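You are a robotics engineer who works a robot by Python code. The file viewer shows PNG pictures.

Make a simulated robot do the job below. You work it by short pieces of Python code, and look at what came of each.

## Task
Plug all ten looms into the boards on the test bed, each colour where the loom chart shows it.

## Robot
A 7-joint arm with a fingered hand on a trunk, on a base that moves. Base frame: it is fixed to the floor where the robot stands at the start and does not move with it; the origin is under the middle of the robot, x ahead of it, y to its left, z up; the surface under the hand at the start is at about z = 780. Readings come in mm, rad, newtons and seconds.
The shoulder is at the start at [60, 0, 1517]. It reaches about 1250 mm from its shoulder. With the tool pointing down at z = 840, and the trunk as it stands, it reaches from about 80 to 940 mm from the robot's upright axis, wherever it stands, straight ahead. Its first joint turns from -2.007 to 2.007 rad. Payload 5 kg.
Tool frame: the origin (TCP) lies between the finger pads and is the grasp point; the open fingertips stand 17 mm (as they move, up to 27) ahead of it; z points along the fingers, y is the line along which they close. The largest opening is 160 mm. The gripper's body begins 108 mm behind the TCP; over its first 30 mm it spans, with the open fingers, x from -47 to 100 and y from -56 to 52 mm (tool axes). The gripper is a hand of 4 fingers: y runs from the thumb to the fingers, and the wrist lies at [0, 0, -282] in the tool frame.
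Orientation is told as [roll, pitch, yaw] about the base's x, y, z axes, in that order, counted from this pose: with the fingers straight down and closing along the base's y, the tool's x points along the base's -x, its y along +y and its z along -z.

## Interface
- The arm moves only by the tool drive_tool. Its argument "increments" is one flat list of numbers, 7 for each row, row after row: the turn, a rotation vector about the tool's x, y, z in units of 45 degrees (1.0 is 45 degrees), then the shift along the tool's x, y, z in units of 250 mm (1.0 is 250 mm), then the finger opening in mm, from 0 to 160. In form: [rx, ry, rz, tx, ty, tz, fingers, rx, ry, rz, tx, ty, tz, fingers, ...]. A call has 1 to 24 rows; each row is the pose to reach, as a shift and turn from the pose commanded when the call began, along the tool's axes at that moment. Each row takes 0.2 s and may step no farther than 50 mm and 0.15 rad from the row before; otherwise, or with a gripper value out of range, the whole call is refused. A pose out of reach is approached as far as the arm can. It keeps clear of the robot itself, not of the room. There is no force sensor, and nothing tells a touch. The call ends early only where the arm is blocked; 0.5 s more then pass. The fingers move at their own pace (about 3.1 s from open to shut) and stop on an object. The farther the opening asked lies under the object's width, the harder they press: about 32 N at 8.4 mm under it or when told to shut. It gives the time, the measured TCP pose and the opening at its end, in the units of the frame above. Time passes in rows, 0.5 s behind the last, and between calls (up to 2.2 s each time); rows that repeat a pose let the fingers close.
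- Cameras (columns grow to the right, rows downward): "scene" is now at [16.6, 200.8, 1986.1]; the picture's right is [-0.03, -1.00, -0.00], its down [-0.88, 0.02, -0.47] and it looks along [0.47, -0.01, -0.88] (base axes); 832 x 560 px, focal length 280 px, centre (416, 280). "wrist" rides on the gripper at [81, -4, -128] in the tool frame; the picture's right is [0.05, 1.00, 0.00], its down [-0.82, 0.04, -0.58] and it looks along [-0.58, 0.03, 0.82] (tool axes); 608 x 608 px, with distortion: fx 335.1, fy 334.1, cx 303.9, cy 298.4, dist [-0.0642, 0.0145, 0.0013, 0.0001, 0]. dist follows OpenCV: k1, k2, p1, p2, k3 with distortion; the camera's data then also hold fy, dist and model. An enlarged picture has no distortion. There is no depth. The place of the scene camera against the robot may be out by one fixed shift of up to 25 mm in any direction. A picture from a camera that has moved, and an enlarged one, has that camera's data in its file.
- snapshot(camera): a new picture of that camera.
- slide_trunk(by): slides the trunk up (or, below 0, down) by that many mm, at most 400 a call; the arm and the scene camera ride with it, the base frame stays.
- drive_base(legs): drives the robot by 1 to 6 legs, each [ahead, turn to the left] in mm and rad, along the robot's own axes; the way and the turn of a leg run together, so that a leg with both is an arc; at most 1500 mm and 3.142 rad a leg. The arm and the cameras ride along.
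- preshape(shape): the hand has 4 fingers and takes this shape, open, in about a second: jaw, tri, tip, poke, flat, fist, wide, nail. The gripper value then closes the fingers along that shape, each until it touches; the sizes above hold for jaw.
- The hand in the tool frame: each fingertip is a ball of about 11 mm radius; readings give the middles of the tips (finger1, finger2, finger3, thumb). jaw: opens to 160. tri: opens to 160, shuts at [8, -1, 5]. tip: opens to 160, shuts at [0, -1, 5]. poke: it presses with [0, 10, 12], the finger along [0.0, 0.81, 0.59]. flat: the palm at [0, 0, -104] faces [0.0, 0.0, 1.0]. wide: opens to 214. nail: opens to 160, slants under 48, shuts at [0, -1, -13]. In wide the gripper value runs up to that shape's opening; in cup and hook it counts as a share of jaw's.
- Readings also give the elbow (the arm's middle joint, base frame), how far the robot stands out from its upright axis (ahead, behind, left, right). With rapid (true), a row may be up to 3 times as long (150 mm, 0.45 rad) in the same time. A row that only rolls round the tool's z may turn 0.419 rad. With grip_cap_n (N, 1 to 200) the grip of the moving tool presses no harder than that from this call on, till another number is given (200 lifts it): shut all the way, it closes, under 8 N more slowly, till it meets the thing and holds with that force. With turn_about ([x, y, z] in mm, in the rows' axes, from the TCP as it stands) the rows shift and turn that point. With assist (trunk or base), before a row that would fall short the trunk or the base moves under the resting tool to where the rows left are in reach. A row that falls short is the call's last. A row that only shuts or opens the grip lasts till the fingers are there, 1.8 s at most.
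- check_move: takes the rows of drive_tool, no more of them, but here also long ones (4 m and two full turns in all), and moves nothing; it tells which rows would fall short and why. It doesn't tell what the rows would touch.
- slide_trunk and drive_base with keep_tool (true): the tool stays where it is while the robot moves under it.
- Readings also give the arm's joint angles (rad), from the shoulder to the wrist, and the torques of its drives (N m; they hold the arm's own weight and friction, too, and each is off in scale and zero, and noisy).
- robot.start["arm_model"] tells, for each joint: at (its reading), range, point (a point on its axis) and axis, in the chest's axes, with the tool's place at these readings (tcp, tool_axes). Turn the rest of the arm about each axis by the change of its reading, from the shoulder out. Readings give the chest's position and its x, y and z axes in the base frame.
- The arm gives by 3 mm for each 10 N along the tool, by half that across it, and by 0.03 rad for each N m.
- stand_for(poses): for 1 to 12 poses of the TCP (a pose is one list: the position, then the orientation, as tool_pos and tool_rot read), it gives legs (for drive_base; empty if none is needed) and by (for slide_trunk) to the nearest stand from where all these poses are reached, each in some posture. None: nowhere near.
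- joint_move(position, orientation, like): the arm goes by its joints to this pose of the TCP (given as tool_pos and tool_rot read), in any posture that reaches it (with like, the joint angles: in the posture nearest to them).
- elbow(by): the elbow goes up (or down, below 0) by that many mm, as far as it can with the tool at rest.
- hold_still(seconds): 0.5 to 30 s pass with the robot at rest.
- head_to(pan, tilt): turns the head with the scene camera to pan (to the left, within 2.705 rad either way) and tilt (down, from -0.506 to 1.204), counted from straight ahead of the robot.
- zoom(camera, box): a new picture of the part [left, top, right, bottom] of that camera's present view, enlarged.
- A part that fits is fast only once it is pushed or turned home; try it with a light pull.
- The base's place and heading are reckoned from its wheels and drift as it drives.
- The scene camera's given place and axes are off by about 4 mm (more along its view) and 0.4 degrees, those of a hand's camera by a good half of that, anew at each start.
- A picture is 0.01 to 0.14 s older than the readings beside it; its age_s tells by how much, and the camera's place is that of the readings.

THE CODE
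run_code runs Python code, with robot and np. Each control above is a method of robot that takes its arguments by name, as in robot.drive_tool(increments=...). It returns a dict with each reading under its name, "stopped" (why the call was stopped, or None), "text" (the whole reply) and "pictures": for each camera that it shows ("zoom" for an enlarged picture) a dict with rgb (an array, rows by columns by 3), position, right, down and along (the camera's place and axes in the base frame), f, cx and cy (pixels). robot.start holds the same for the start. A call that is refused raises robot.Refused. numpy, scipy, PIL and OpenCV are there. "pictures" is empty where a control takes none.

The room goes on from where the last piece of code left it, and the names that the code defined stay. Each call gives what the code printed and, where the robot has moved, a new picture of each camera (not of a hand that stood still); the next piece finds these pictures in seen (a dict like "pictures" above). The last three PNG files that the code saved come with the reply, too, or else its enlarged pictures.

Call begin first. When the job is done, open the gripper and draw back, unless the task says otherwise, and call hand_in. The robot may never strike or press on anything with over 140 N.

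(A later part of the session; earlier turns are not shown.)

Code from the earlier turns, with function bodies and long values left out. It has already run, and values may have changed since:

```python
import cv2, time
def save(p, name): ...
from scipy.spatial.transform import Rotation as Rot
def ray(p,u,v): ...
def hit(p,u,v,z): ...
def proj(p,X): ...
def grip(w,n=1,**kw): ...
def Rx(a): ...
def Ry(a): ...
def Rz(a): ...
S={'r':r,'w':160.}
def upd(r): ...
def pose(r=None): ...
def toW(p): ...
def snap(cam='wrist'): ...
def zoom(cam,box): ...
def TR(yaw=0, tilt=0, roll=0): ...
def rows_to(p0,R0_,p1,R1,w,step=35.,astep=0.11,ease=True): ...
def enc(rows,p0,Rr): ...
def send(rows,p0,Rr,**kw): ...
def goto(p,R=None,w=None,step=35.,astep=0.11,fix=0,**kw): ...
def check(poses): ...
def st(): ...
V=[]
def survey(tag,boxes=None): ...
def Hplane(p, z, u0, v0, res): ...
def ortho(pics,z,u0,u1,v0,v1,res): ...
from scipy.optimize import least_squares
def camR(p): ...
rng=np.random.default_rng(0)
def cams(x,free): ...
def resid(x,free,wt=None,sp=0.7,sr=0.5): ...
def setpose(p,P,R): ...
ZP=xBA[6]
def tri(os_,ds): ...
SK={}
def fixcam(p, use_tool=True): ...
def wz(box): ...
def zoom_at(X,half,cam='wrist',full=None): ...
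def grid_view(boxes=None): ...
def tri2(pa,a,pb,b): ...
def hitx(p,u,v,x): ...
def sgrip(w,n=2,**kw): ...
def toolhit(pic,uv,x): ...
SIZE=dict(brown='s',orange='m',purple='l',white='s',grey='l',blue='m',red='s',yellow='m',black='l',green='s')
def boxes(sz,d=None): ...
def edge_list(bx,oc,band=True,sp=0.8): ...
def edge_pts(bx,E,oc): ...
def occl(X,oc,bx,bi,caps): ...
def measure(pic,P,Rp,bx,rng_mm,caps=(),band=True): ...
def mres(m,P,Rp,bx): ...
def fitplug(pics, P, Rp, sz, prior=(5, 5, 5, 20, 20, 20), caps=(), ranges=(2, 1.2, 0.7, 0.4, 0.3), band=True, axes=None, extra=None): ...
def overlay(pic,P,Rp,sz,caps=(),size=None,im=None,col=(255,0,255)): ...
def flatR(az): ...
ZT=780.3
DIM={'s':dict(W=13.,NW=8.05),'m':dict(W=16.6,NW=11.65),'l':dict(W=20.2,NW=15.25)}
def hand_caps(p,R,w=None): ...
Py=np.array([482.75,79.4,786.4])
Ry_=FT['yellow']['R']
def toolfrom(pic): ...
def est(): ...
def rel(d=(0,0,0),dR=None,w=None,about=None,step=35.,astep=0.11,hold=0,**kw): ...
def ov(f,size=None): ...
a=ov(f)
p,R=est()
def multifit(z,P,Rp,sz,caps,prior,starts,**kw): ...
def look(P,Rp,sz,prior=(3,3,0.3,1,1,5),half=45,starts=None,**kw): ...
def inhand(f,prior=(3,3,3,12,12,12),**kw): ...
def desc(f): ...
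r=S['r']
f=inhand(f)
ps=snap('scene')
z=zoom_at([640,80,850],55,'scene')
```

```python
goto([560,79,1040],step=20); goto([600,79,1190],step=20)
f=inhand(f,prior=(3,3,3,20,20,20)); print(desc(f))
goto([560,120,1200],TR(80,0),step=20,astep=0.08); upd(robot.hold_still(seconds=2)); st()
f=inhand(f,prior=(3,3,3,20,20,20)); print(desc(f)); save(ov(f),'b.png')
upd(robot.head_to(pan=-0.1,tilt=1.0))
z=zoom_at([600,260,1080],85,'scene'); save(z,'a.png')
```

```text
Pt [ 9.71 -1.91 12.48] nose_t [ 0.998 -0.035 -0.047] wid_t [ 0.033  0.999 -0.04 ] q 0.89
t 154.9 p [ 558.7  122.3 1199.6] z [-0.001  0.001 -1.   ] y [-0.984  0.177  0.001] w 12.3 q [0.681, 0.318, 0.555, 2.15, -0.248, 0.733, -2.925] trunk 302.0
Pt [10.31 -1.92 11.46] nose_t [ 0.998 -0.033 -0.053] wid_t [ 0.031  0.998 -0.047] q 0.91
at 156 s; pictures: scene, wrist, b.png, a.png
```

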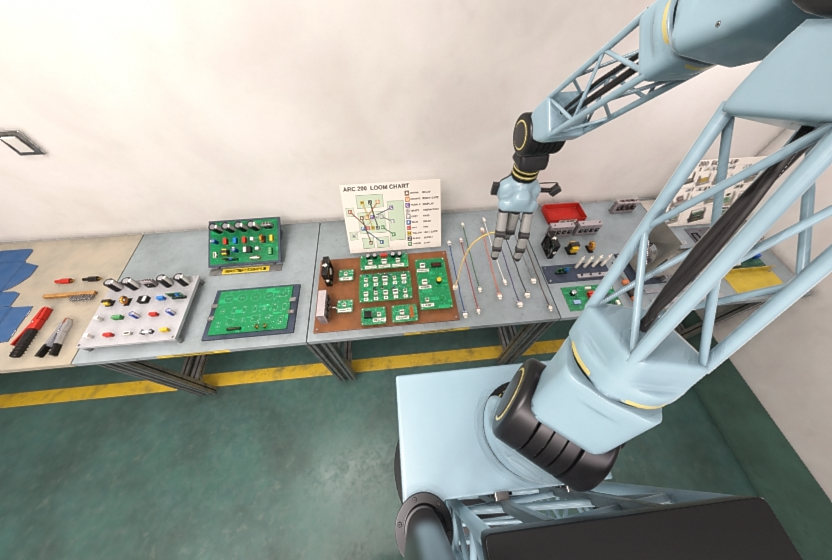

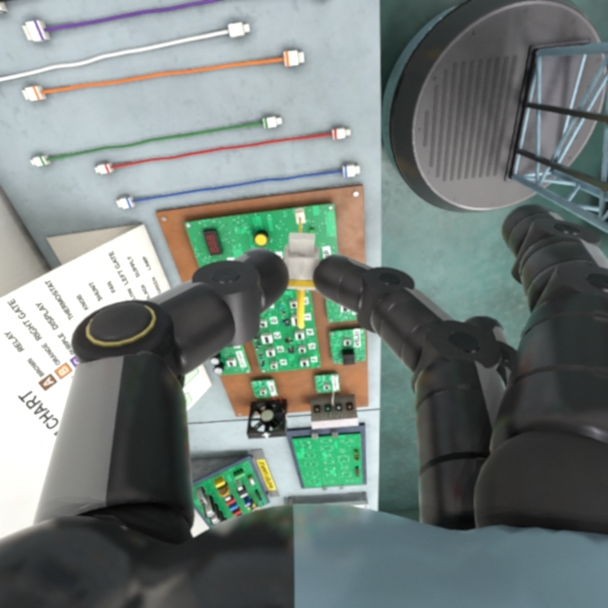

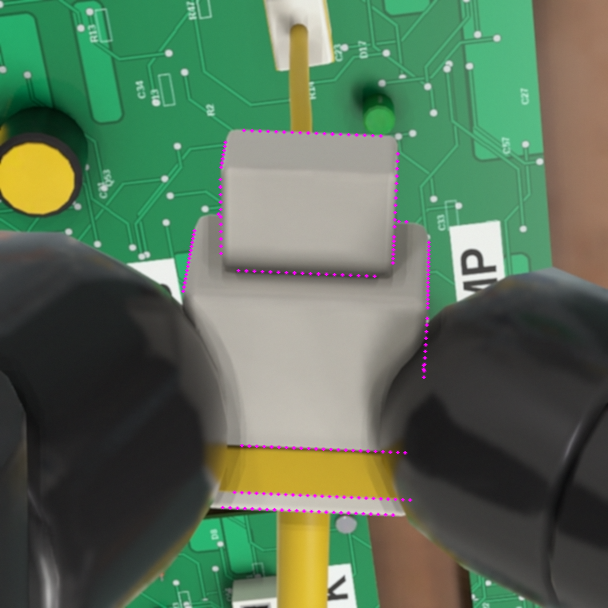

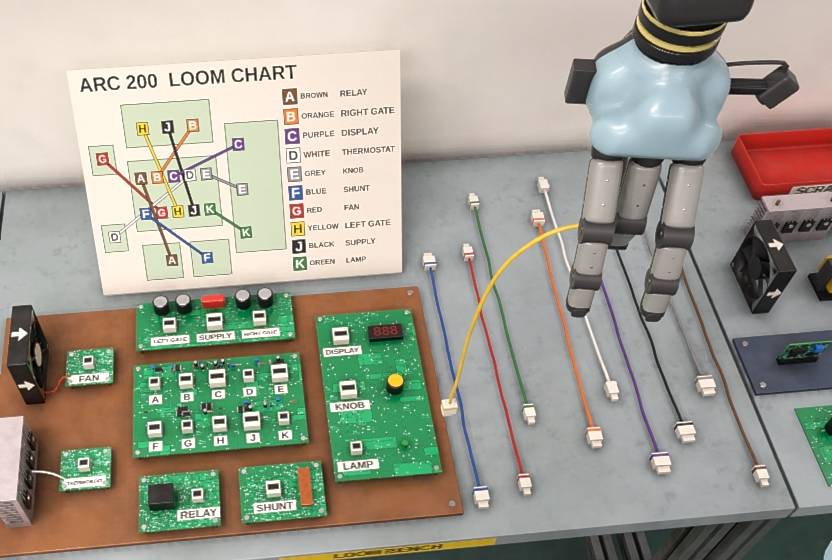

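```python
goto([640,79,1190],TR(0,0),step=20,astep=0.08)
upd(robot.hold_still(seconds=1))
goto([640,79,1100],step=15); goto([540,79,970],step=15); goto([500,79,850],step=15); goto([494,79,803],step=10,fix=1)
p,R=est(); rel([0,0,798.9-p[2]],step=5)
r=sgrip(26,3); print(r['grip_width'],r['fingertips'])
r=sgrip(26,5); print(r['grip_width'],r['fingertips'])
p,R=est(); Pn=p+R@f['Pt']; Pn[2]=786.4
f=look(Pn,flatR(180),'m',prior=(3,3,1,1,1,8)); print(desc(f),f['P'])
for w in (14,11,9):
    r=sgrip(w,8,grip_cap_n=30); print(w,r['grip_width'],r['fingertips'])
r=sgrip(26,5); print(r['grip_width'],r['fingertips'])
rel([0,0,120]); 
save(zoom_at([700,50,790],50,'scene'),'a.png')
```

```text
25.4 [[30.4, 121.8, -11.3], [-0.9, 20.8, 6.3], [-30.6, 118.5, -9.6], [-0.1, -25.4, 4.1]]
25.9 [[29.3, 122.9, -12.7], [0.4, 22.6, 6.1], [-31.1, 117.7, -8.9], [-0.1, -25.4, 4.1]]
Pt [ 9.99 -1.31 12.09] nose_t [ 1.    -0.021  0.008] wid_t [0.021 1.    0.002] q 1.00 [482.343  78.97  786.707]
14 15.3 [[30.2, 98.6, 3.9], [0.3, 14.6, 5.4], [-30.5, 99.1, 3.4], [0.7, -19.5, 3.5]]
11 13.4 [[30.4, 94.0, 4.3], [0.1, 15.0, 6.2], [-30.2, 95.9, 4.3], [0.0, -18.5, 3.7]]
9 12.5 [[29.6, 95.5, 6.0], [-0.6, 14.0, 5.7], [-29.8, 95.3, 3.5], [0.0, -18.5, 3.7]]
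26.4 [[29.4, 124.1, -14.3], [-0.4, 24.4, 6.3], [-29.7, 124.6, -15.3], [0.2, -24.8, 3.6]]
at 187 s; pictures: scene, wrist, a.png
```

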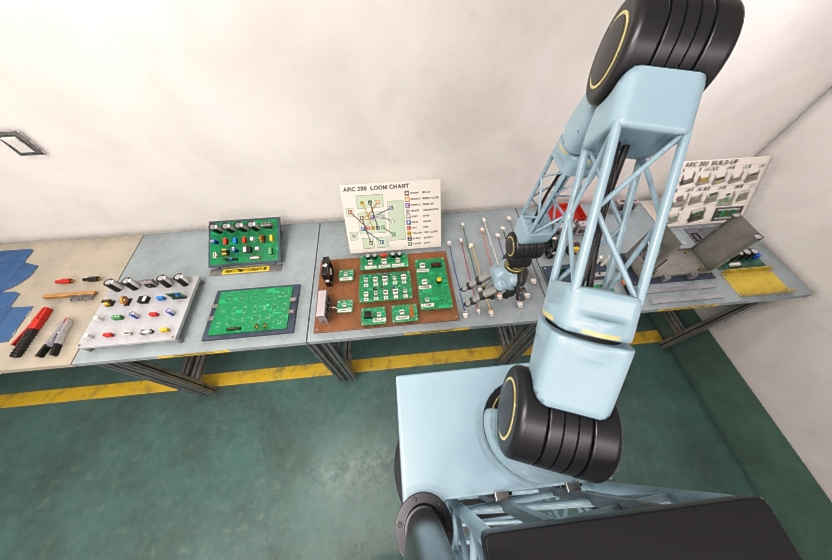

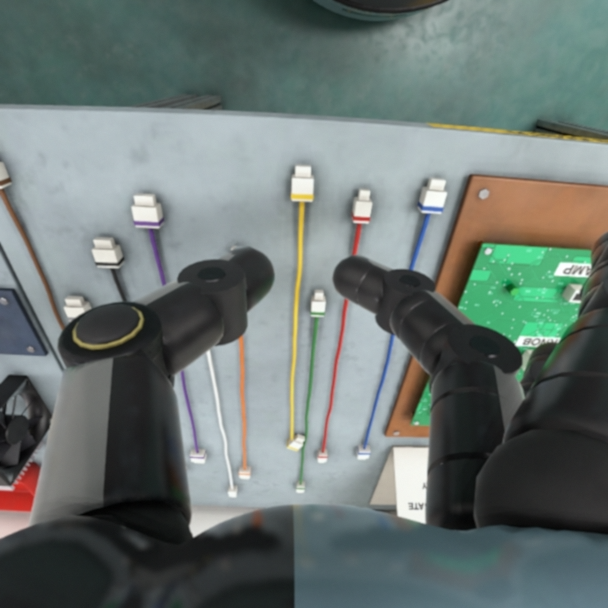

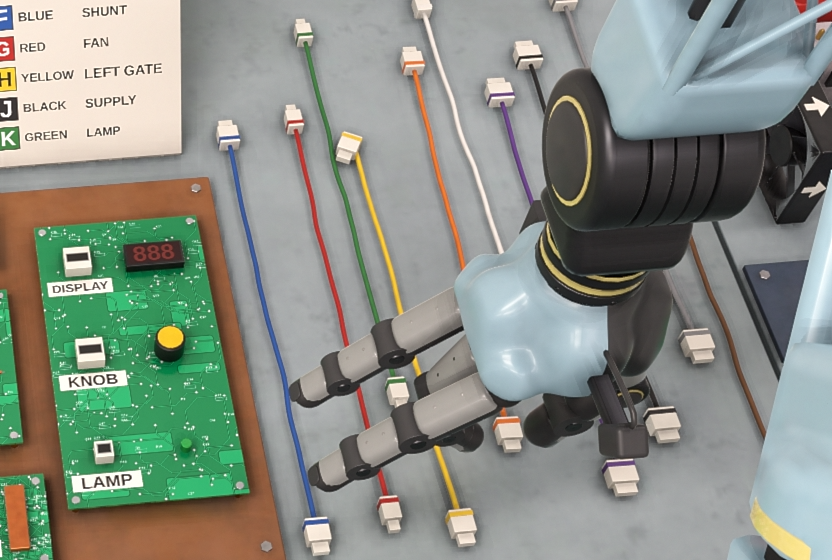

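```python
goto([700,90,900],TR(0,0)); goto([800,90,860],TR(0,10)); st()
sgrip(60,3)
z=zoom_at([840,90,786],60); save(z,'a.png')
```

```text
t 190.4 p [801.2  87.2 862. ] z [-0.171 -0.002 -0.985] y [-0.003  1.    -0.001] w 25.6 q [0.237, 1.206, 0.122, 1.262, -0.192, 0.855, -1.618] trunk 302.0
at 192 s; pictures: scene, wrist, a.png
```

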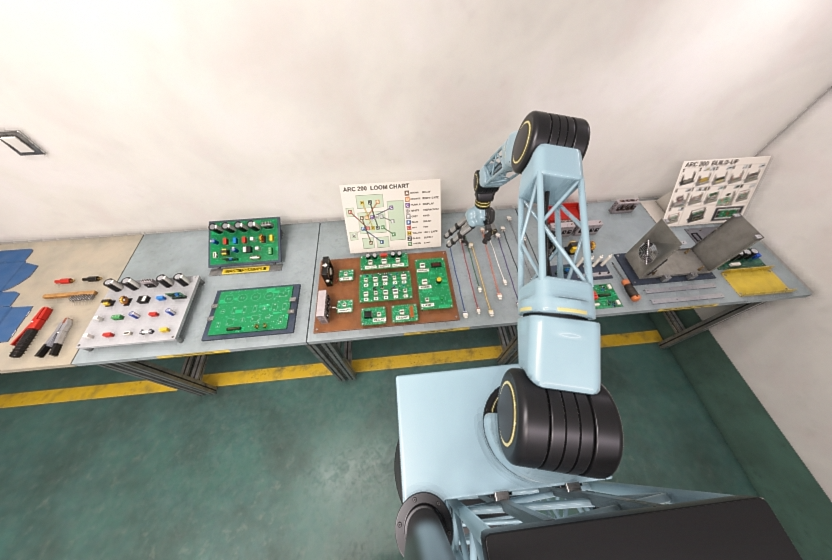

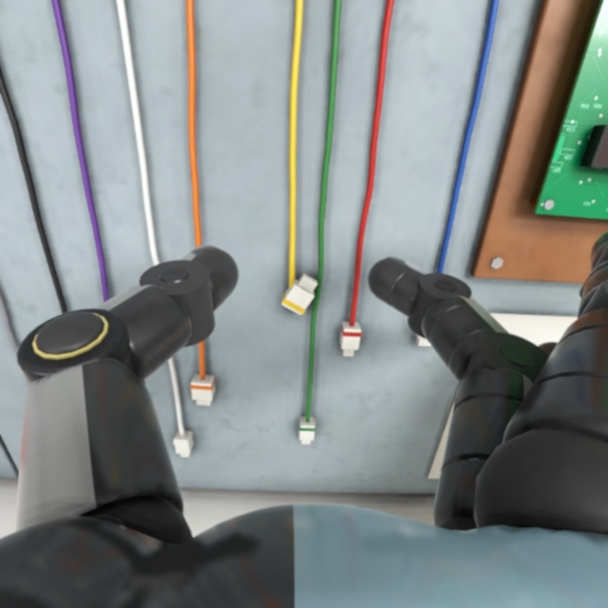

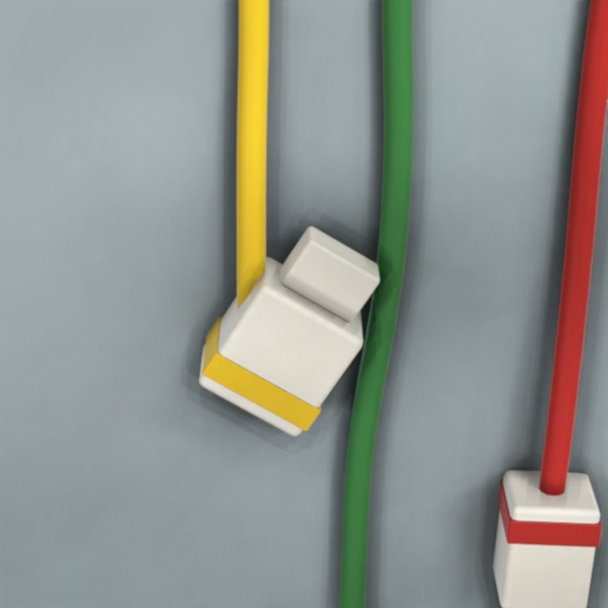

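```python
goto([600,0,1000],TR(0,0),w=26); upd(robot.head_to(pan=0,tilt=1.05))
# reference map of the boards (median of the corrected views)
MU1,MV1,MRES=800.,720.,0.2
stack=[]
for v in V:
    o=ortho(v['zc'],ZP,460,MU1,220,MV1,MRES).astype(np.float32); g=o.mean(2)
    bad=cv2.dilate((cv2.blur(o.max(2),(9,9))<75).astype(np.uint8),np.ones((15,15)))>0
    o[bad]=np.nan; stack.append(o)
import warnings
with warnings.catch_warnings():
    warnings.simplefilter('ignore'); MAP=np.nan_to_num(np.nanmedian(np.array(stack),0)).astype(np.uint8)
del stack
save(cv2.resize(MAP,None,fx=0.45,fy=0.45,interpolation=cv2.INTER_AREA),'a.png')
sc=zoom('scene',[325,240,470,335]); save(sc,'b.png')
print({n:proj(sc,SK[n])[0].round(0) for n in ('A','K','TH','DISP')})
```

```text
{'A': array([320., 124.]), 'K': array([537., 202.]), 'TH': array([191., 253.]), 'DISP': array([649.,  67.])}
at 195 s; pictures: scene, wrist, a.png, b.png
```

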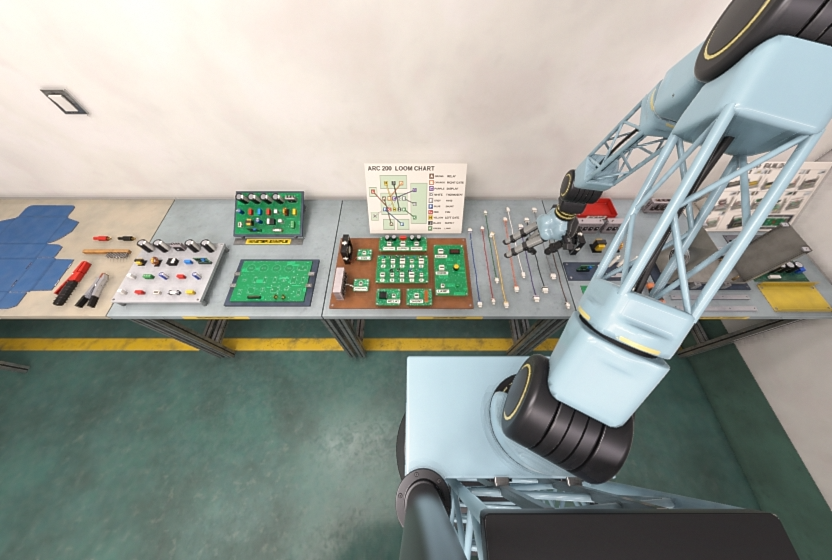

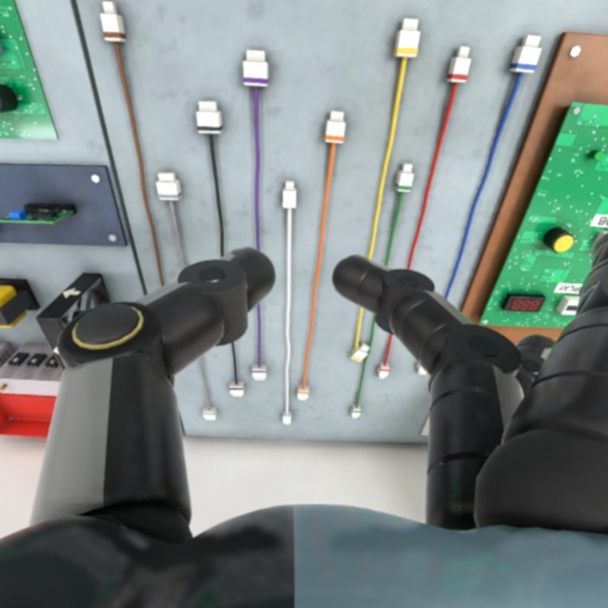

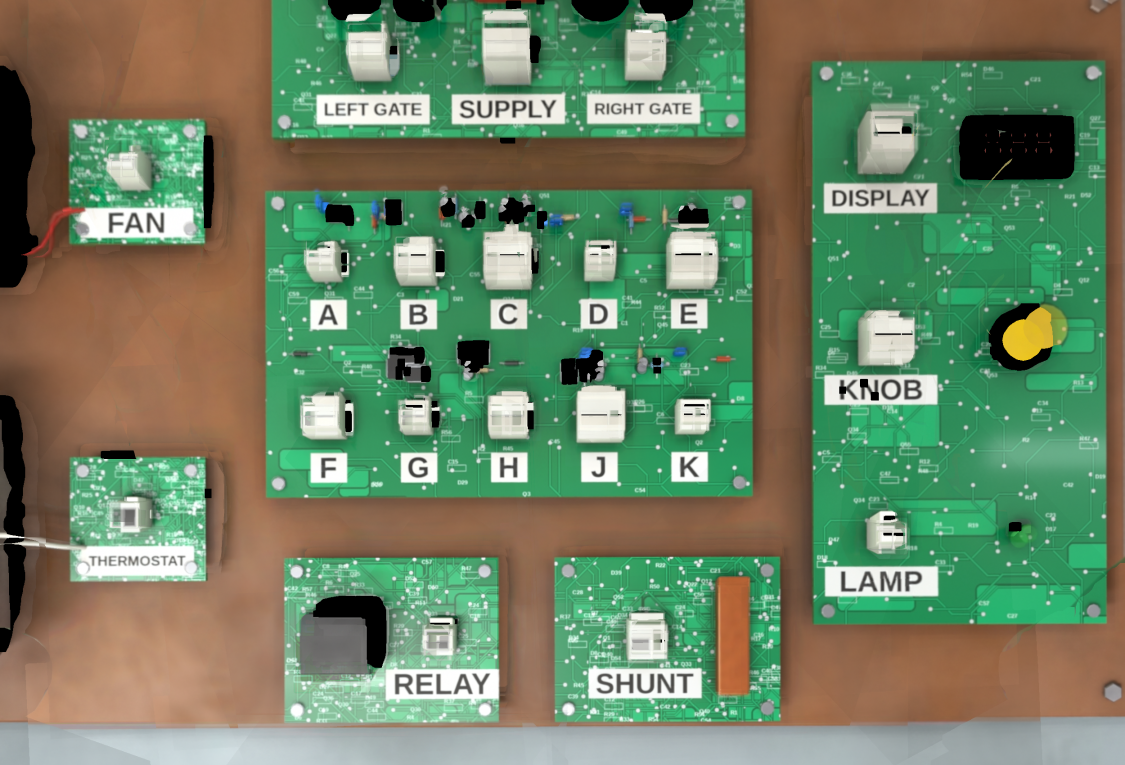

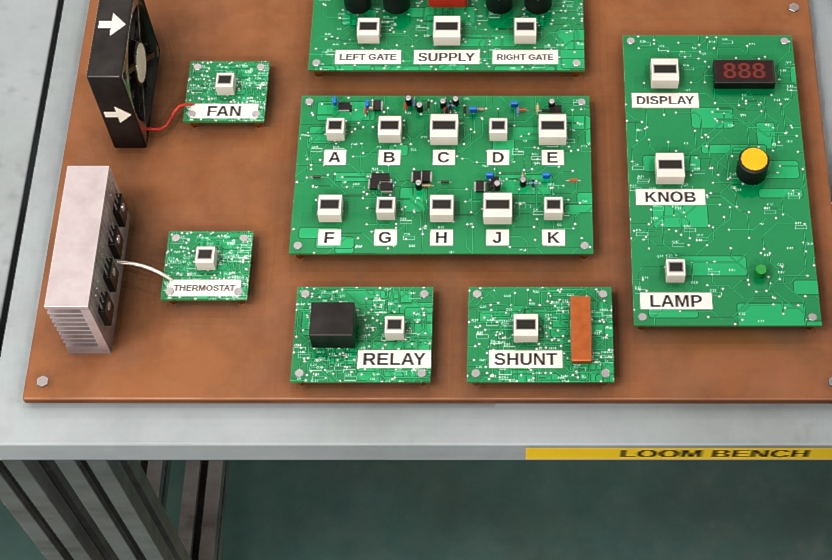

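```python
def m2w(c,r): return np.array([MU1-r/0.45*MRES,MV1-c/0.45*MRES])
flat=np.zeros(MAP.shape[:2],np.uint8)
for x0,y0,x1,y1 in [(272,0,745,137),(265,190,752,496),(69,120,205,243),(69,457,205,580),(285,557,498,720),(555,557,780,720),(813,60,1106,623)]:
    flat[int(y0/.45):int(y1/.45),int(x0/.45):int(x1/.45)]=1
for x0,y0,x1,y1 in [(300,195,720,232),(385,335,500,388),(560,342,690,388),(295,590,392,680),(712,570,755,700),(955,110,1080,185),(985,300,1072,375),(1000,518,1038,552),(320,0,700,25)]:
    flat[int(y0/.45):int(y1/.45),int(x0/.45):int(x1/.45)]=0
for n,X in SK.items():
    c,r_=(MV1-X[1])/MRES,(MU1-X[0])/MRES; flat[max(0,int(r_-75)):int(r_+68),int(c-72):int(c+72)]=0
MAPG=MAP.astype(np.float32).mean(2)
def hp(g,s=1.0): return cv2.GaussianBlur(g,(0,0),s)-cv2.GaussianBlur(g,(0,0),12)
PH=28; PATCH=[]
MH=hp(MAPG,1.5)
for r_ in range(PH,MAP.shape[0]-PH,30):
    for c in range(PH,MAP.shape[1]-PH,30):
        if flat[r_-PH:r_+PH+1,c-PH:c+PH+1].mean()>0.93 and MH[r_-PH:r_+PH+1,c-PH:c+PH+1].std()>6: PATCH.append((r_,c))
PATCH=np.array(PATCH); PX=np.c_[MU1-PATCH[:,0]*MRES,MV1-PATCH[:,1]*MRES,np.full(len(PATCH),ZP)]; print(len(PATCH))
def locate(pics,search=3.,sig=(0.6,0.15),thr=0.72,verbose=False):
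    P0=pics[0]['position']; Rc0=camR(pics[0]); Xs=[];Ds=[]; sr=int(search/MRES)
    for pic in pics:
        uv=proj(pic,PX); h,w=pic['rgb'].shape[:2]; dep=(PX-P0)@pic['along']
        ok=np.where((uv[:,0]>10)&(uv[:,0]<w-10)&(uv[:,1]>10)&(uv[:,1]<h-10)&(dep>50))[0]
        if len(ok)>150: ok=rng.choice(ok,150,replace=False)
        g=pic['rgb'].astype(np.float32).mean(2); n=2*(PH+sr)+1
        for k in ok:
            H=Hplane(pic,ZP,PX[k,0]+(PH+sr)*MRES,PX[k,1]+(PH+sr)*MRES,MRES); H=np.array([[1,0,-0.5],[0,1,-0.5],[0,0,1]])@H
            im=hp(cv2.warpPerspective(g,H,(n,n),flags=cv2.INTER_LINEAR|cv2.WARP_INVERSE_MAP,borderMode=cv2.BORDER_REPLICATE))
            r_,c=PATCH[k]; cc=cv2.matchTemplate(im,MH[r_-PH:r_+PH+1,c-PH:c+PH+1],cv2.TM_CCOEFF_NORMED)
            _,mx,_,(j,i)=cv2.minMaxLoc(cc)
            if mx<thr or min(i,j)==0 or max(i,j)==2*sr: continue
            di=0.5*(cc[i-1,j]-cc[i+1,j])/(cc[i-1,j]-2*mx+cc[i+1,j]-1e-9); dj=0.5*(cc[i,j-1]-cc[i,j+1])/(cc[i,j-1]-2*mx+cc[i,j+1]-1e-9)
            Y=PX[k]-np.array([(i+di-sr)*MRES,(j+dj-sr)*MRES,0]); d=Rc0.T@(Y-P0); Xs.append(PX[k]); Ds.append(d/np.linalg.norm(d))
    if len(Xs)<6: return None
    Xs=np.array(Xs); Ds=np.array(Ds); dist=np.linalg.norm(Xs-P0,axis=1).mean(); sg=np.array([sig[0]]*3+[sig[1]]*3)
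    def e(x):
        R=Rot.from_rotvec(np.radians(x[3:])).as_matrix()@Rc0; q=(Xs-P0-x[:3])@R; q/=np.linalg.norm(q,axis=1)[:,None]; return (q-Ds)[:,:2]*dist
    x=np.zeros(6); s0=0.1*max(1,dist/400)
    for c in (search,1,0.4,0.2):
        w=1/np.sqrt(1+(np.linalg.norm(e(x),axis=1)/(c*s0/0.1))**2)/(s0*2)
        x=least_squares(lambda x: np.r_[(e(x)*w[:,None]).ravel(),x/sg],x).x
    err=np.linalg.norm(e(x),axis=1)
    if verbose: print('locate n',len(Xs),'med',np.median(err).round(3),'corr',x.round(2))
    return dict(P=P0+x[:3],R=Rot.from_rotvec(np.radians(x[3:])).as_matrix()@Rc0,n=int((err<3*s0).sum()),med=np.median(err),x=x)
scs=[zoom('scene',b) for b in ([325,232,410,289],[395,232,480,289],[325,262,410,319],[395,262,480,319])]
L=locate(scs,search=22,sig=(15,0.6),thr=0.65,verbose=True)
L=locate([setpose(s_,L['P'],L['R']) for s_ in scs],search=2,sig=(15,0.6),thr=0.65,verbose=True)
SCP=L['P']-scs[0]['position']; SCR=camR(scs[0]).T@L['R']; print(SCP,np.degrees(Rot.from_matrix(SCR).as_rotvec()))
def fixscene(p): return setpose(p,p['position']+SCP,camR(p)@SCR)
def zoom_at(X,half,cam='wrist',full=None):
    full=full or snap(cam); c=proj(full,X)[0]; h,w=full['rgb'].shape[:2]; hx=half*w/h
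    cx=np.clip(c[0],hx,w-hx); cy=np.clip(c[1],half,h-half)
    z=zoom(cam,[cx-hx,cy-half,cx+hx,cy+half])
    return fixcam(z) if cam=='wrist' else fixscene(z)
sc=fixscene(zoom('scene',[320,155,480,325])); save(sc,'a.png')
v9=V[8]['fc']; v7=V[6]['fc']; save(np.hstack([v7['rgb'],V[7]['fc']['rgb']]),'b.png')
```

```text
893
locate n 580 med 0.08 corr [ 2.74 13.23 -6.37 -0.15 -0.12  0.1 ]
locate n 594 med 0.073 corr [ 0.02 -0.1  -0.03  0.    0.    0.  ]
[ 2.761 13.132 -6.4  ] [ 0.114  0.075 -0.157]
at 195 s; pictures: a.png, b.png
```

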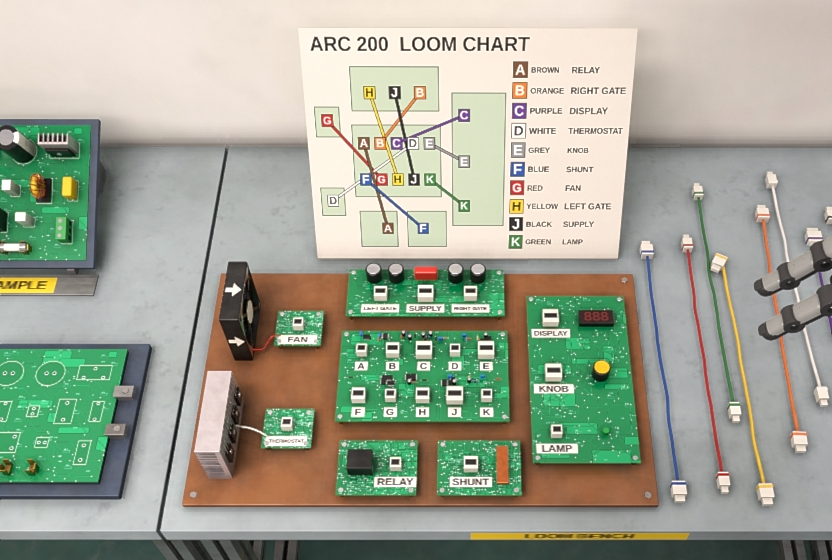

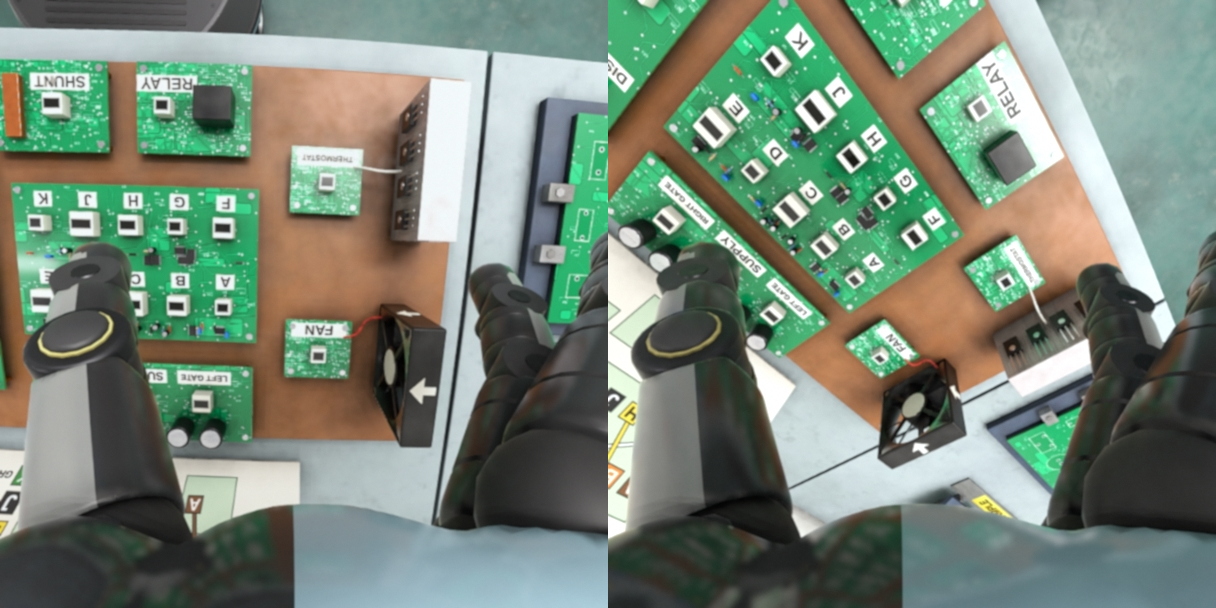

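```python
for n,a,b in [('hs top near R',(229,446),(431,78)),('hs top far R',(231,371),(421,241)),('hs top far L',(207,371),(455,241)),('fan top far R',(248,261),(411,330)),('fan top near R',(241,322),(411,330)),('fan top far R2',(248,261),(401,446)),('fan top far L',(228,261),(431,446)),('relay top near L',(347,469),(233,86)),('cap1',(373,270),(211,437)),('chart BL',(317,257),(299,461))]:
    print(n,*tri2(sc,a,v7,b))
for n,a,b in [('chart H',(370,92),(355,470)),('chart K',(464,206),(267,353)),('chart B',(420,92),(307,468)),('chart A',(388,228),(347,331)),('redcap',(425,271),(311,294))]:
    print(n,*tri2(sc,a,v9,b))
print('edge',hit(sc,100,531,ZT),hit(sc,700,531,ZT),'bed',hit(sc,183,505,790),hit(sc,657,505,790))
print('chart top',ray(sc,299,29),sc['position'])
```

```text
hs top near R [511.1  714.24 866.6 ] 4.68
hs top far R [617.06 723.97 857.93] 0.97
hs top far L [615.98 750.89 858.37] 0.82
fan top far R [ 637.77  663.34 1036.8 ] 5.19
fan top near R [679.23 717.12 872.52] 1.49
fan top far R2 [755.36 711.87 895.52] 0.3
fan top far L [765.05 740.31 882.16] 0.8
relay top near L [504.08 580.71 819.86] 1.05
cap1 [800.53 564.88 821.65] 0.14
chart BL [839.27 646.49 800.06] 0.95
chart H [962.39 564.16 979.53] 0.53
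chart K [888.41 442.79 850.26] 0.54
chart B [964.58 500.69 978.01] 0.86
chart A [877.27 548.68 818.01] 0.15
redcap [812.52 495.55 805.14] 0.59
edge [441.323 872.151 780.3  ] [443.64  161.525 780.3  ] bed [470.852 775.996 790.   ] [472.74  211.358 790.   ]
chart top [ 0.782  0.168 -0.601] [  18.54   437.358 1798.9  ]
at 195 s; pictures: none, as the robot has not moved
```

```python
print('chart BR',hit(sc,619,257,785),'chart BL',hit(sc,317,257,785))
sl=fixscene(zoom('scene',[455,195,575,275])); save(sl,'a.png')
for n,uv in dict(blue=(647,248),red=(687,241),green=(698,189),yellow=(719,262),orange=(762,213),white=(771,178)).items(): print(n,hit(sc,*uv,789))
def azof(R): return np.degrees(np.arctan2(R[1,2],R[0,2]))
def wrap(a,lo=-180): return (a-lo)%360+lo
def yawnow():
    p,R=pose(); return wrap(np.degrees(np.arctan2(-R[0,1],R[1,1])),-270)
def goyaw(p,yaw,tilt=0,roll=0,**kw):
    # go to a pose, turning the long way round where the wrist's range needs it (yaw in -270..90)
    y0=yawnow(); p0,_=pose(); p=np.array(p,float)
    if abs(yaw-y0)>120:
        ym=0.5*(y0+yaw); goto(0.5*(p0+p),TR(ym,0,0),**kw)
    return goto(p,TR(yaw,tilt,roll),**kw)
print(check([([700,150,950],TR(-90,0)),([850,188,900],TR(-180,10)),([864,188,800],TR(-180,10))]))
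```

```text
chart BR [854.59  225.761 785.   ] chart BL [852.779 649.361 785.   ]
blue [867.642 185.907 789.   ]
red [880.616 128.12  789.   ]
green [979.312 100.542 789.   ]
yellow [842.982  87.876 789.   ]
orange [933.296  13.806 789.   ]
white [1001.639  -10.204  789.   ]
every row is in reach
fingertips at the last pose, as now bent (base frame): [[889.0, -89.0, 821.0], [881.0, 16.0, 795.0], [833.0, -73.0, 805.0], [890.0, 64.0, 797.0]]
at 195 s; pictures: scene, wrist, a.png
```

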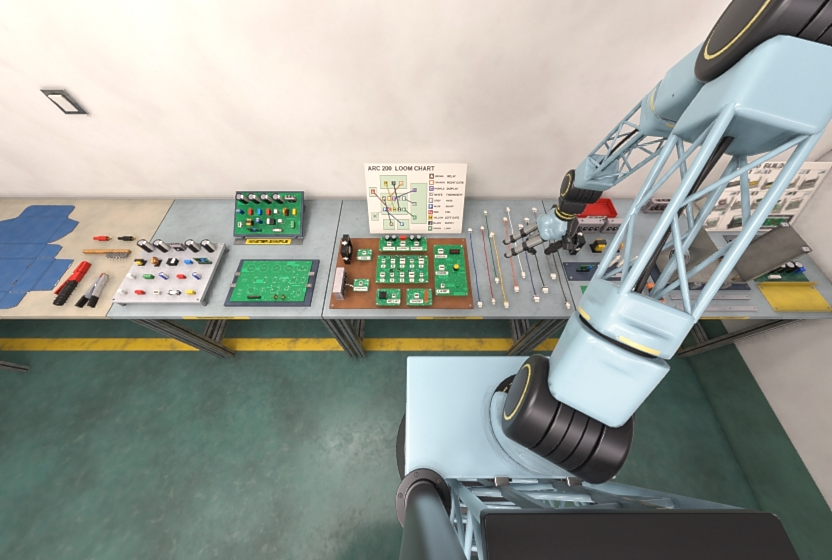

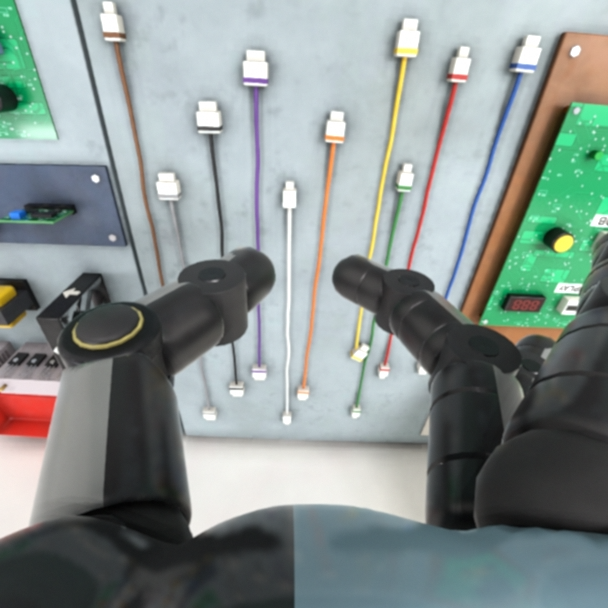

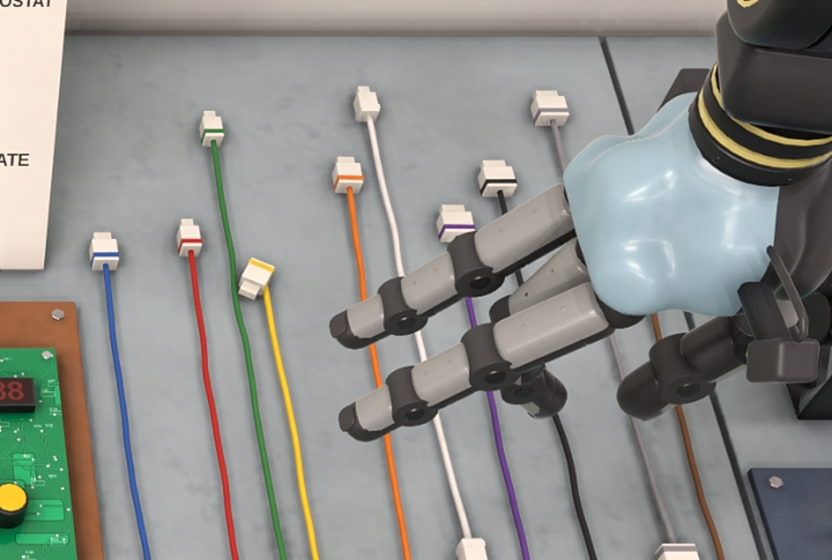

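```python
TIPF=np.array([0,14.5,5.8]); TIPT=np.array([0,-19.0,3.7])
def pick_flat(col,P0,az,yaw,along=10.,open_=10,dz=0.2,cap=15,lift=30):
    sz=SIZE[col]; Wd=DIM[sz]['W']; P0=np.array([P0[0],P0[1],ZT+6.05]); Rp=flatR(az); c=P0-Rp[:,2]*along
    S['w']=Wd+open_
    goyaw([c[0],c[1],max(pose()[0][2],900)],yaw); goto([c[0],c[1],826],TR(yaw))
    f=look(P0,Rp,sz,prior=(4,4,0.3,1,1,8)); print(' found',f['P'].round(1),round(azof(f['R']),1),round(f['q'],2))
    if f['q']<0.75: save(ov(f),'a.png'); raise RuntimeError('poor fit')
    y=yaw+wrap(azof(f['R'])-az); Rg=TR(y)
    for zt in (802.5,ZT+18.3+dz):
        c=f['P']-f['R'][:,2]*along; tgt=np.r_[c[:2],zt+f['P'][2]-ZT-6.05]-Rg@np.array([0,-1.7,0])
        rel(tgt-f['tp'],Rg@f['tR'].T,step=12)
        f=look(f['P'],f['R'],sz,prior=(3,3,0.5,1,1,4))
    print(' at grip',desc(f))
    r=sgrip(Wd-8,3,grip_cap_n=cap); rel([0,0,lift],step=10)
    f['Pt'][1]=-1.8; f=inhand(f); print(' held',S['r']['grip_width'],desc(f)); return f
f=pick_flat('yellow',[482.4,79],179,0)
save(ov(f),'a.png')
```

```text
found [482.4  78.4 786.4] -179.3 0.94
 at grip Pt [ 9.91 -2.24 12.56] nose_t [1.    0.012 0.015] wid_t [-0.012  1.     0.005] q 1.00
 held 15.5 Pt [10.31 -1.   11.38] nose_t [1.    0.018 0.014] wid_t [-0.018  0.998 -0.055] q 0.80
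at 203 s; pictures: scene, wrist, a.png
```

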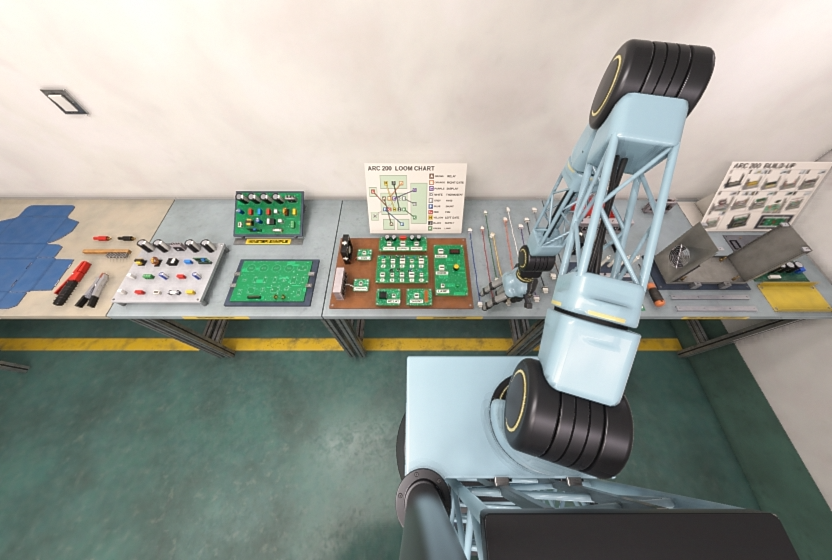

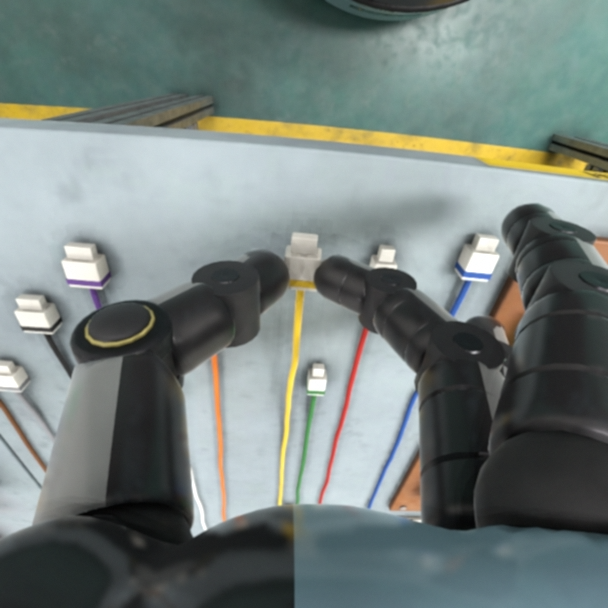

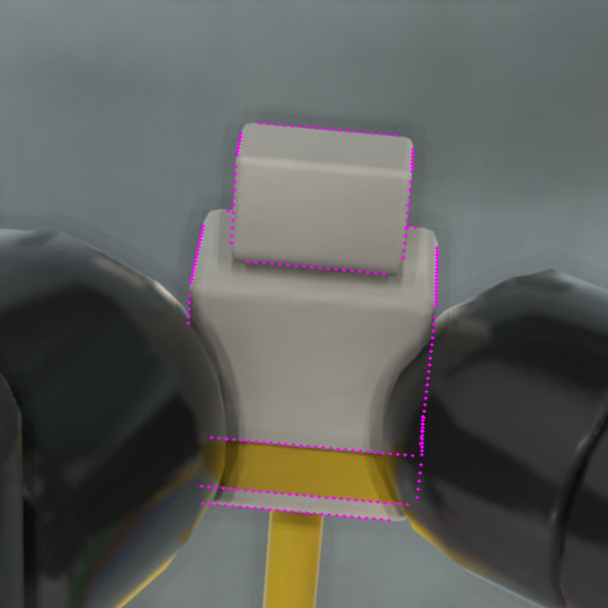

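```python
def hand_caps(p,R,w=None):
    ft=np.array(S['r']['fingertips']); yf,yt=ft[1,1],ft[3,1]; f=lambda a: p+R@np.array(a,float); d=yf-20.8; e=-yt-23.3
    F=[(0,yf,5.8),(0,40+d,-10),(0,54.6+d*0.5,-50),(0,35,-110)]; T=[(0,yt,3.8),(0,-35.4-e,-16),(0,-58-e*0.5,-51),(0,-38,-108)]
    return [(f(F[0]),f(F[1]),11.9),(f(F[1]),f(F[2]),13),(f(F[2]),f(F[3]),14),(f(T[0]),f(T[1]),13.9),(f(T[1]),f(T[2]),14.5),(f(T[2]),f(T[3]),16)]
def path(wps,w=None,step=25.,astep=0.09,**kw):
    p0,Rr=pose(); w=S['w'] if w is None else w; rows=[]; pa,Ra=p0,Rr
    for p,R in wps:
        R=Ra if R is None else R; rows+=rows_to(pa,Ra,np.array(p,float),R,w,step,astep,ease=False); pa,Ra=np.array(p,float),R
    return send(rows,p0,Rr,**kw)
def turn_and_hang(v0,lane):
    path([([540,v0,960],TR(0)),([640,v0,1120],None),([640,v0,1200],None)],step=20)
    goto([600,0.5*(v0+lane),1200],TR(-90),astep=0.1); goto([500,lane,1200],TR(-180),astep=0.1); upd(robot.hold_still(seconds=1.5))
    path([([500,lane,1080],None),([560,lane,960],None),([680,lane,840],None),([725,lane,815],None)],step=16)
    goto([742,lane,806],TR(-180),step=8,fix=1)
turn_and_hang(79,62); st()
p,R=est(); rel([0,0,799.3-p[2]],step=5)
sgrip(27,4); rel([0,0,110],step=25)
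save(zoom_at([400,62,770],40,'scene'),'a.png')
```

```text
t 228.0 p [743.8  60.6 805.2] z [ 0.002  0.003 -1.   ] y [ 0.003 -1.    -0.003] w 8.4 q [0.054, 1.187, -0.25, 1.552, 0.536, 0.469, 0.932] trunk 302.0
at 232 s; pictures: scene, wrist, a.png
```

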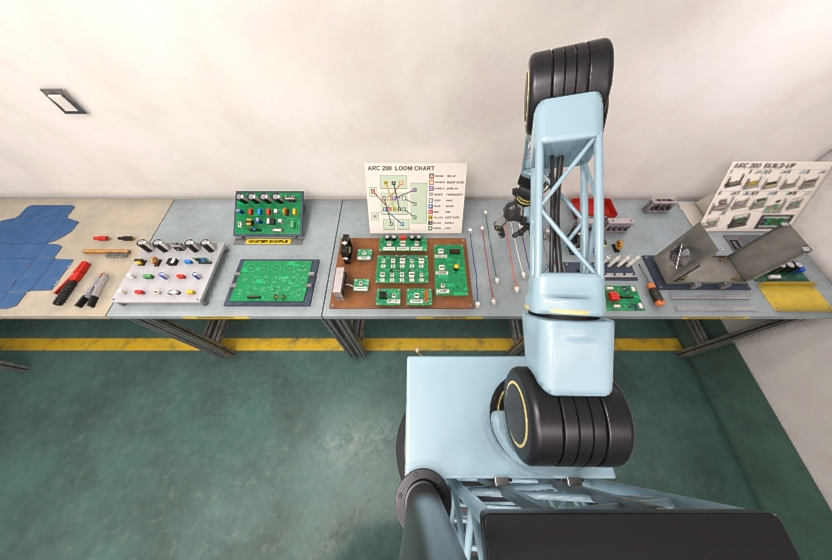

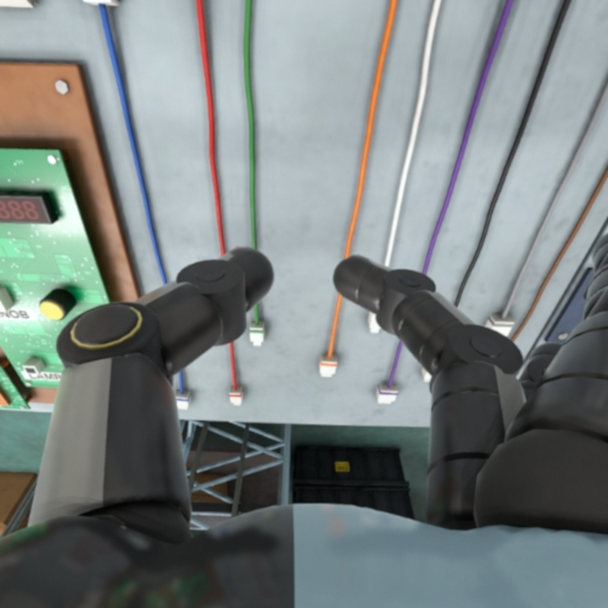

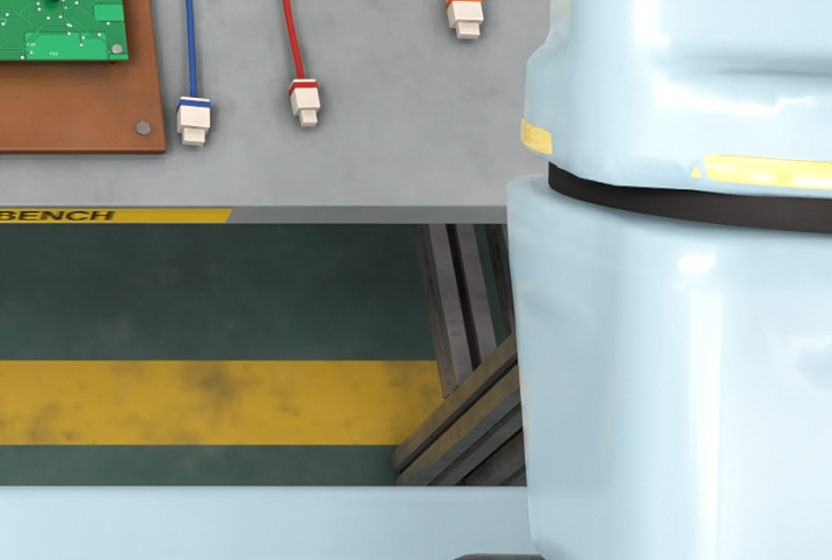

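```python
save(fixscene(zoom('scene',[370,315,470,382])),'a.png')
goto([600,200,1000],TR(-180,0)); goto([420,300,1000],TR(-180,20)); st()
```

```text
t 235.8 p [476.1 267.7 996. ] z [ 0.241  0.005 -0.971] y [-0.    -1.    -0.005] w 26.6 q [0.129, 0.588, 0.272, 2.56, 0.621, -0.286, 1.033] trunk 302.0
at 236 s; pictures: scene, wrist, a.png
```

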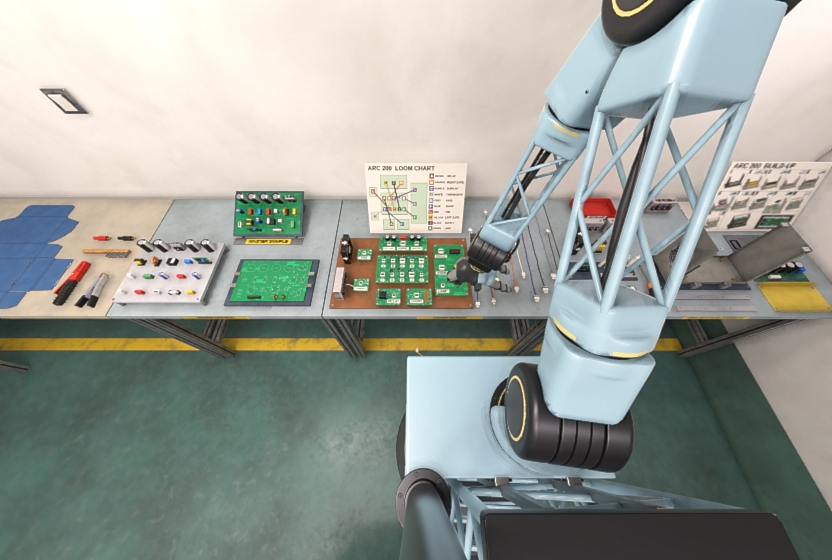

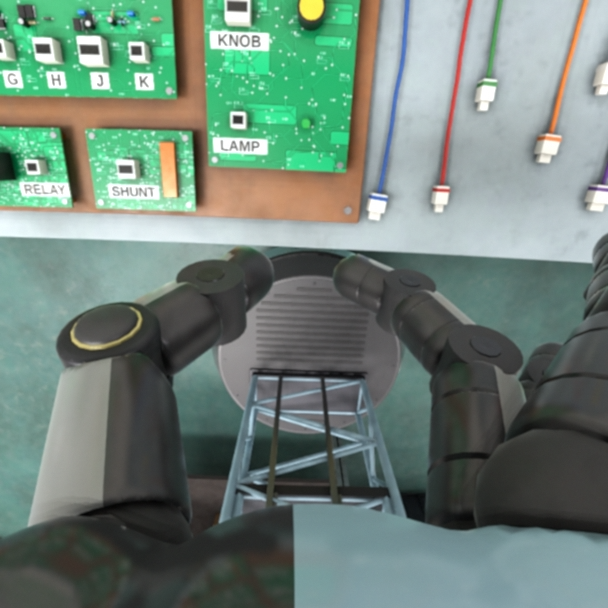

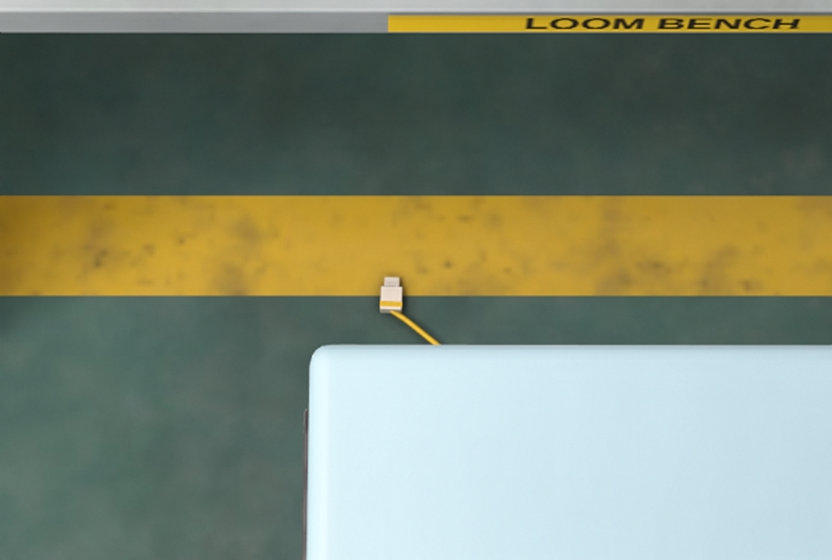

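```python
print(S['r']['text'][:400])
def send(rows,p0,Rr,**kw):
    for i in range(0,len(rows),24):
        ch=rows[i:i+24]
        r=upd(robot.drive_tool(increments=enc(ch,p0,Rr),**kw)); S['w']=ch[-1][2]
        if r.get('stopped'): raise RuntimeError('stopped: '+str(r['stopped']))
        p,R=pose()
        if np.linalg.norm(p-ch[-1][0])>S.get('tol',14): raise RuntimeError('fell short: at %s for %s; %s'%(p.round(0),ch[-1][0].round(0),r['text'][:200]))
        p0,Rr=ch[-1][0],ch[-1][1]
    return r
goto([560,250,1000],TR(-90,0)); goto([480,250,960],TR(0,25)); goto([330,250,900],TR(0,25),w=70); st()
z=wz([170,130,440,400]); save(z,'a.png')
```

```text
time: 235.8
tool_pos: [515.4, 180.7, 996.0]
tool_rot: [-0.005, 0.243, 2.965]
grip_width: 26.6
shape: tip
fingertips: [[30.1, 124.4, -14.5], [0.4, 24.1, 6.3], [-30.7, 125.5, -15.7], [0.4, -26.5, 3.8]]
joint angles: [0.129, 0.588, 0.272, 2.56, 0.621, -0.286, 1.033]
joint torques: [2.21, -32.79, 1.45, -2.4, 0.21, -0.76, -0.06]
elbow: [396.3, 126.4, 1726.0]
out of reach, approached as far as the arm c
t 246.3 p [328.7 251.6 899.5] z [-0.421 -0.001 -0.907] y [-0.001  1.    -0.001] w 68.7 q [0.251, 0.925, 0.332, 2.398, -0.737, 0.389, -0.801] trunk 302.0
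at 246 s; pictures: scene, wrist, a.png
```

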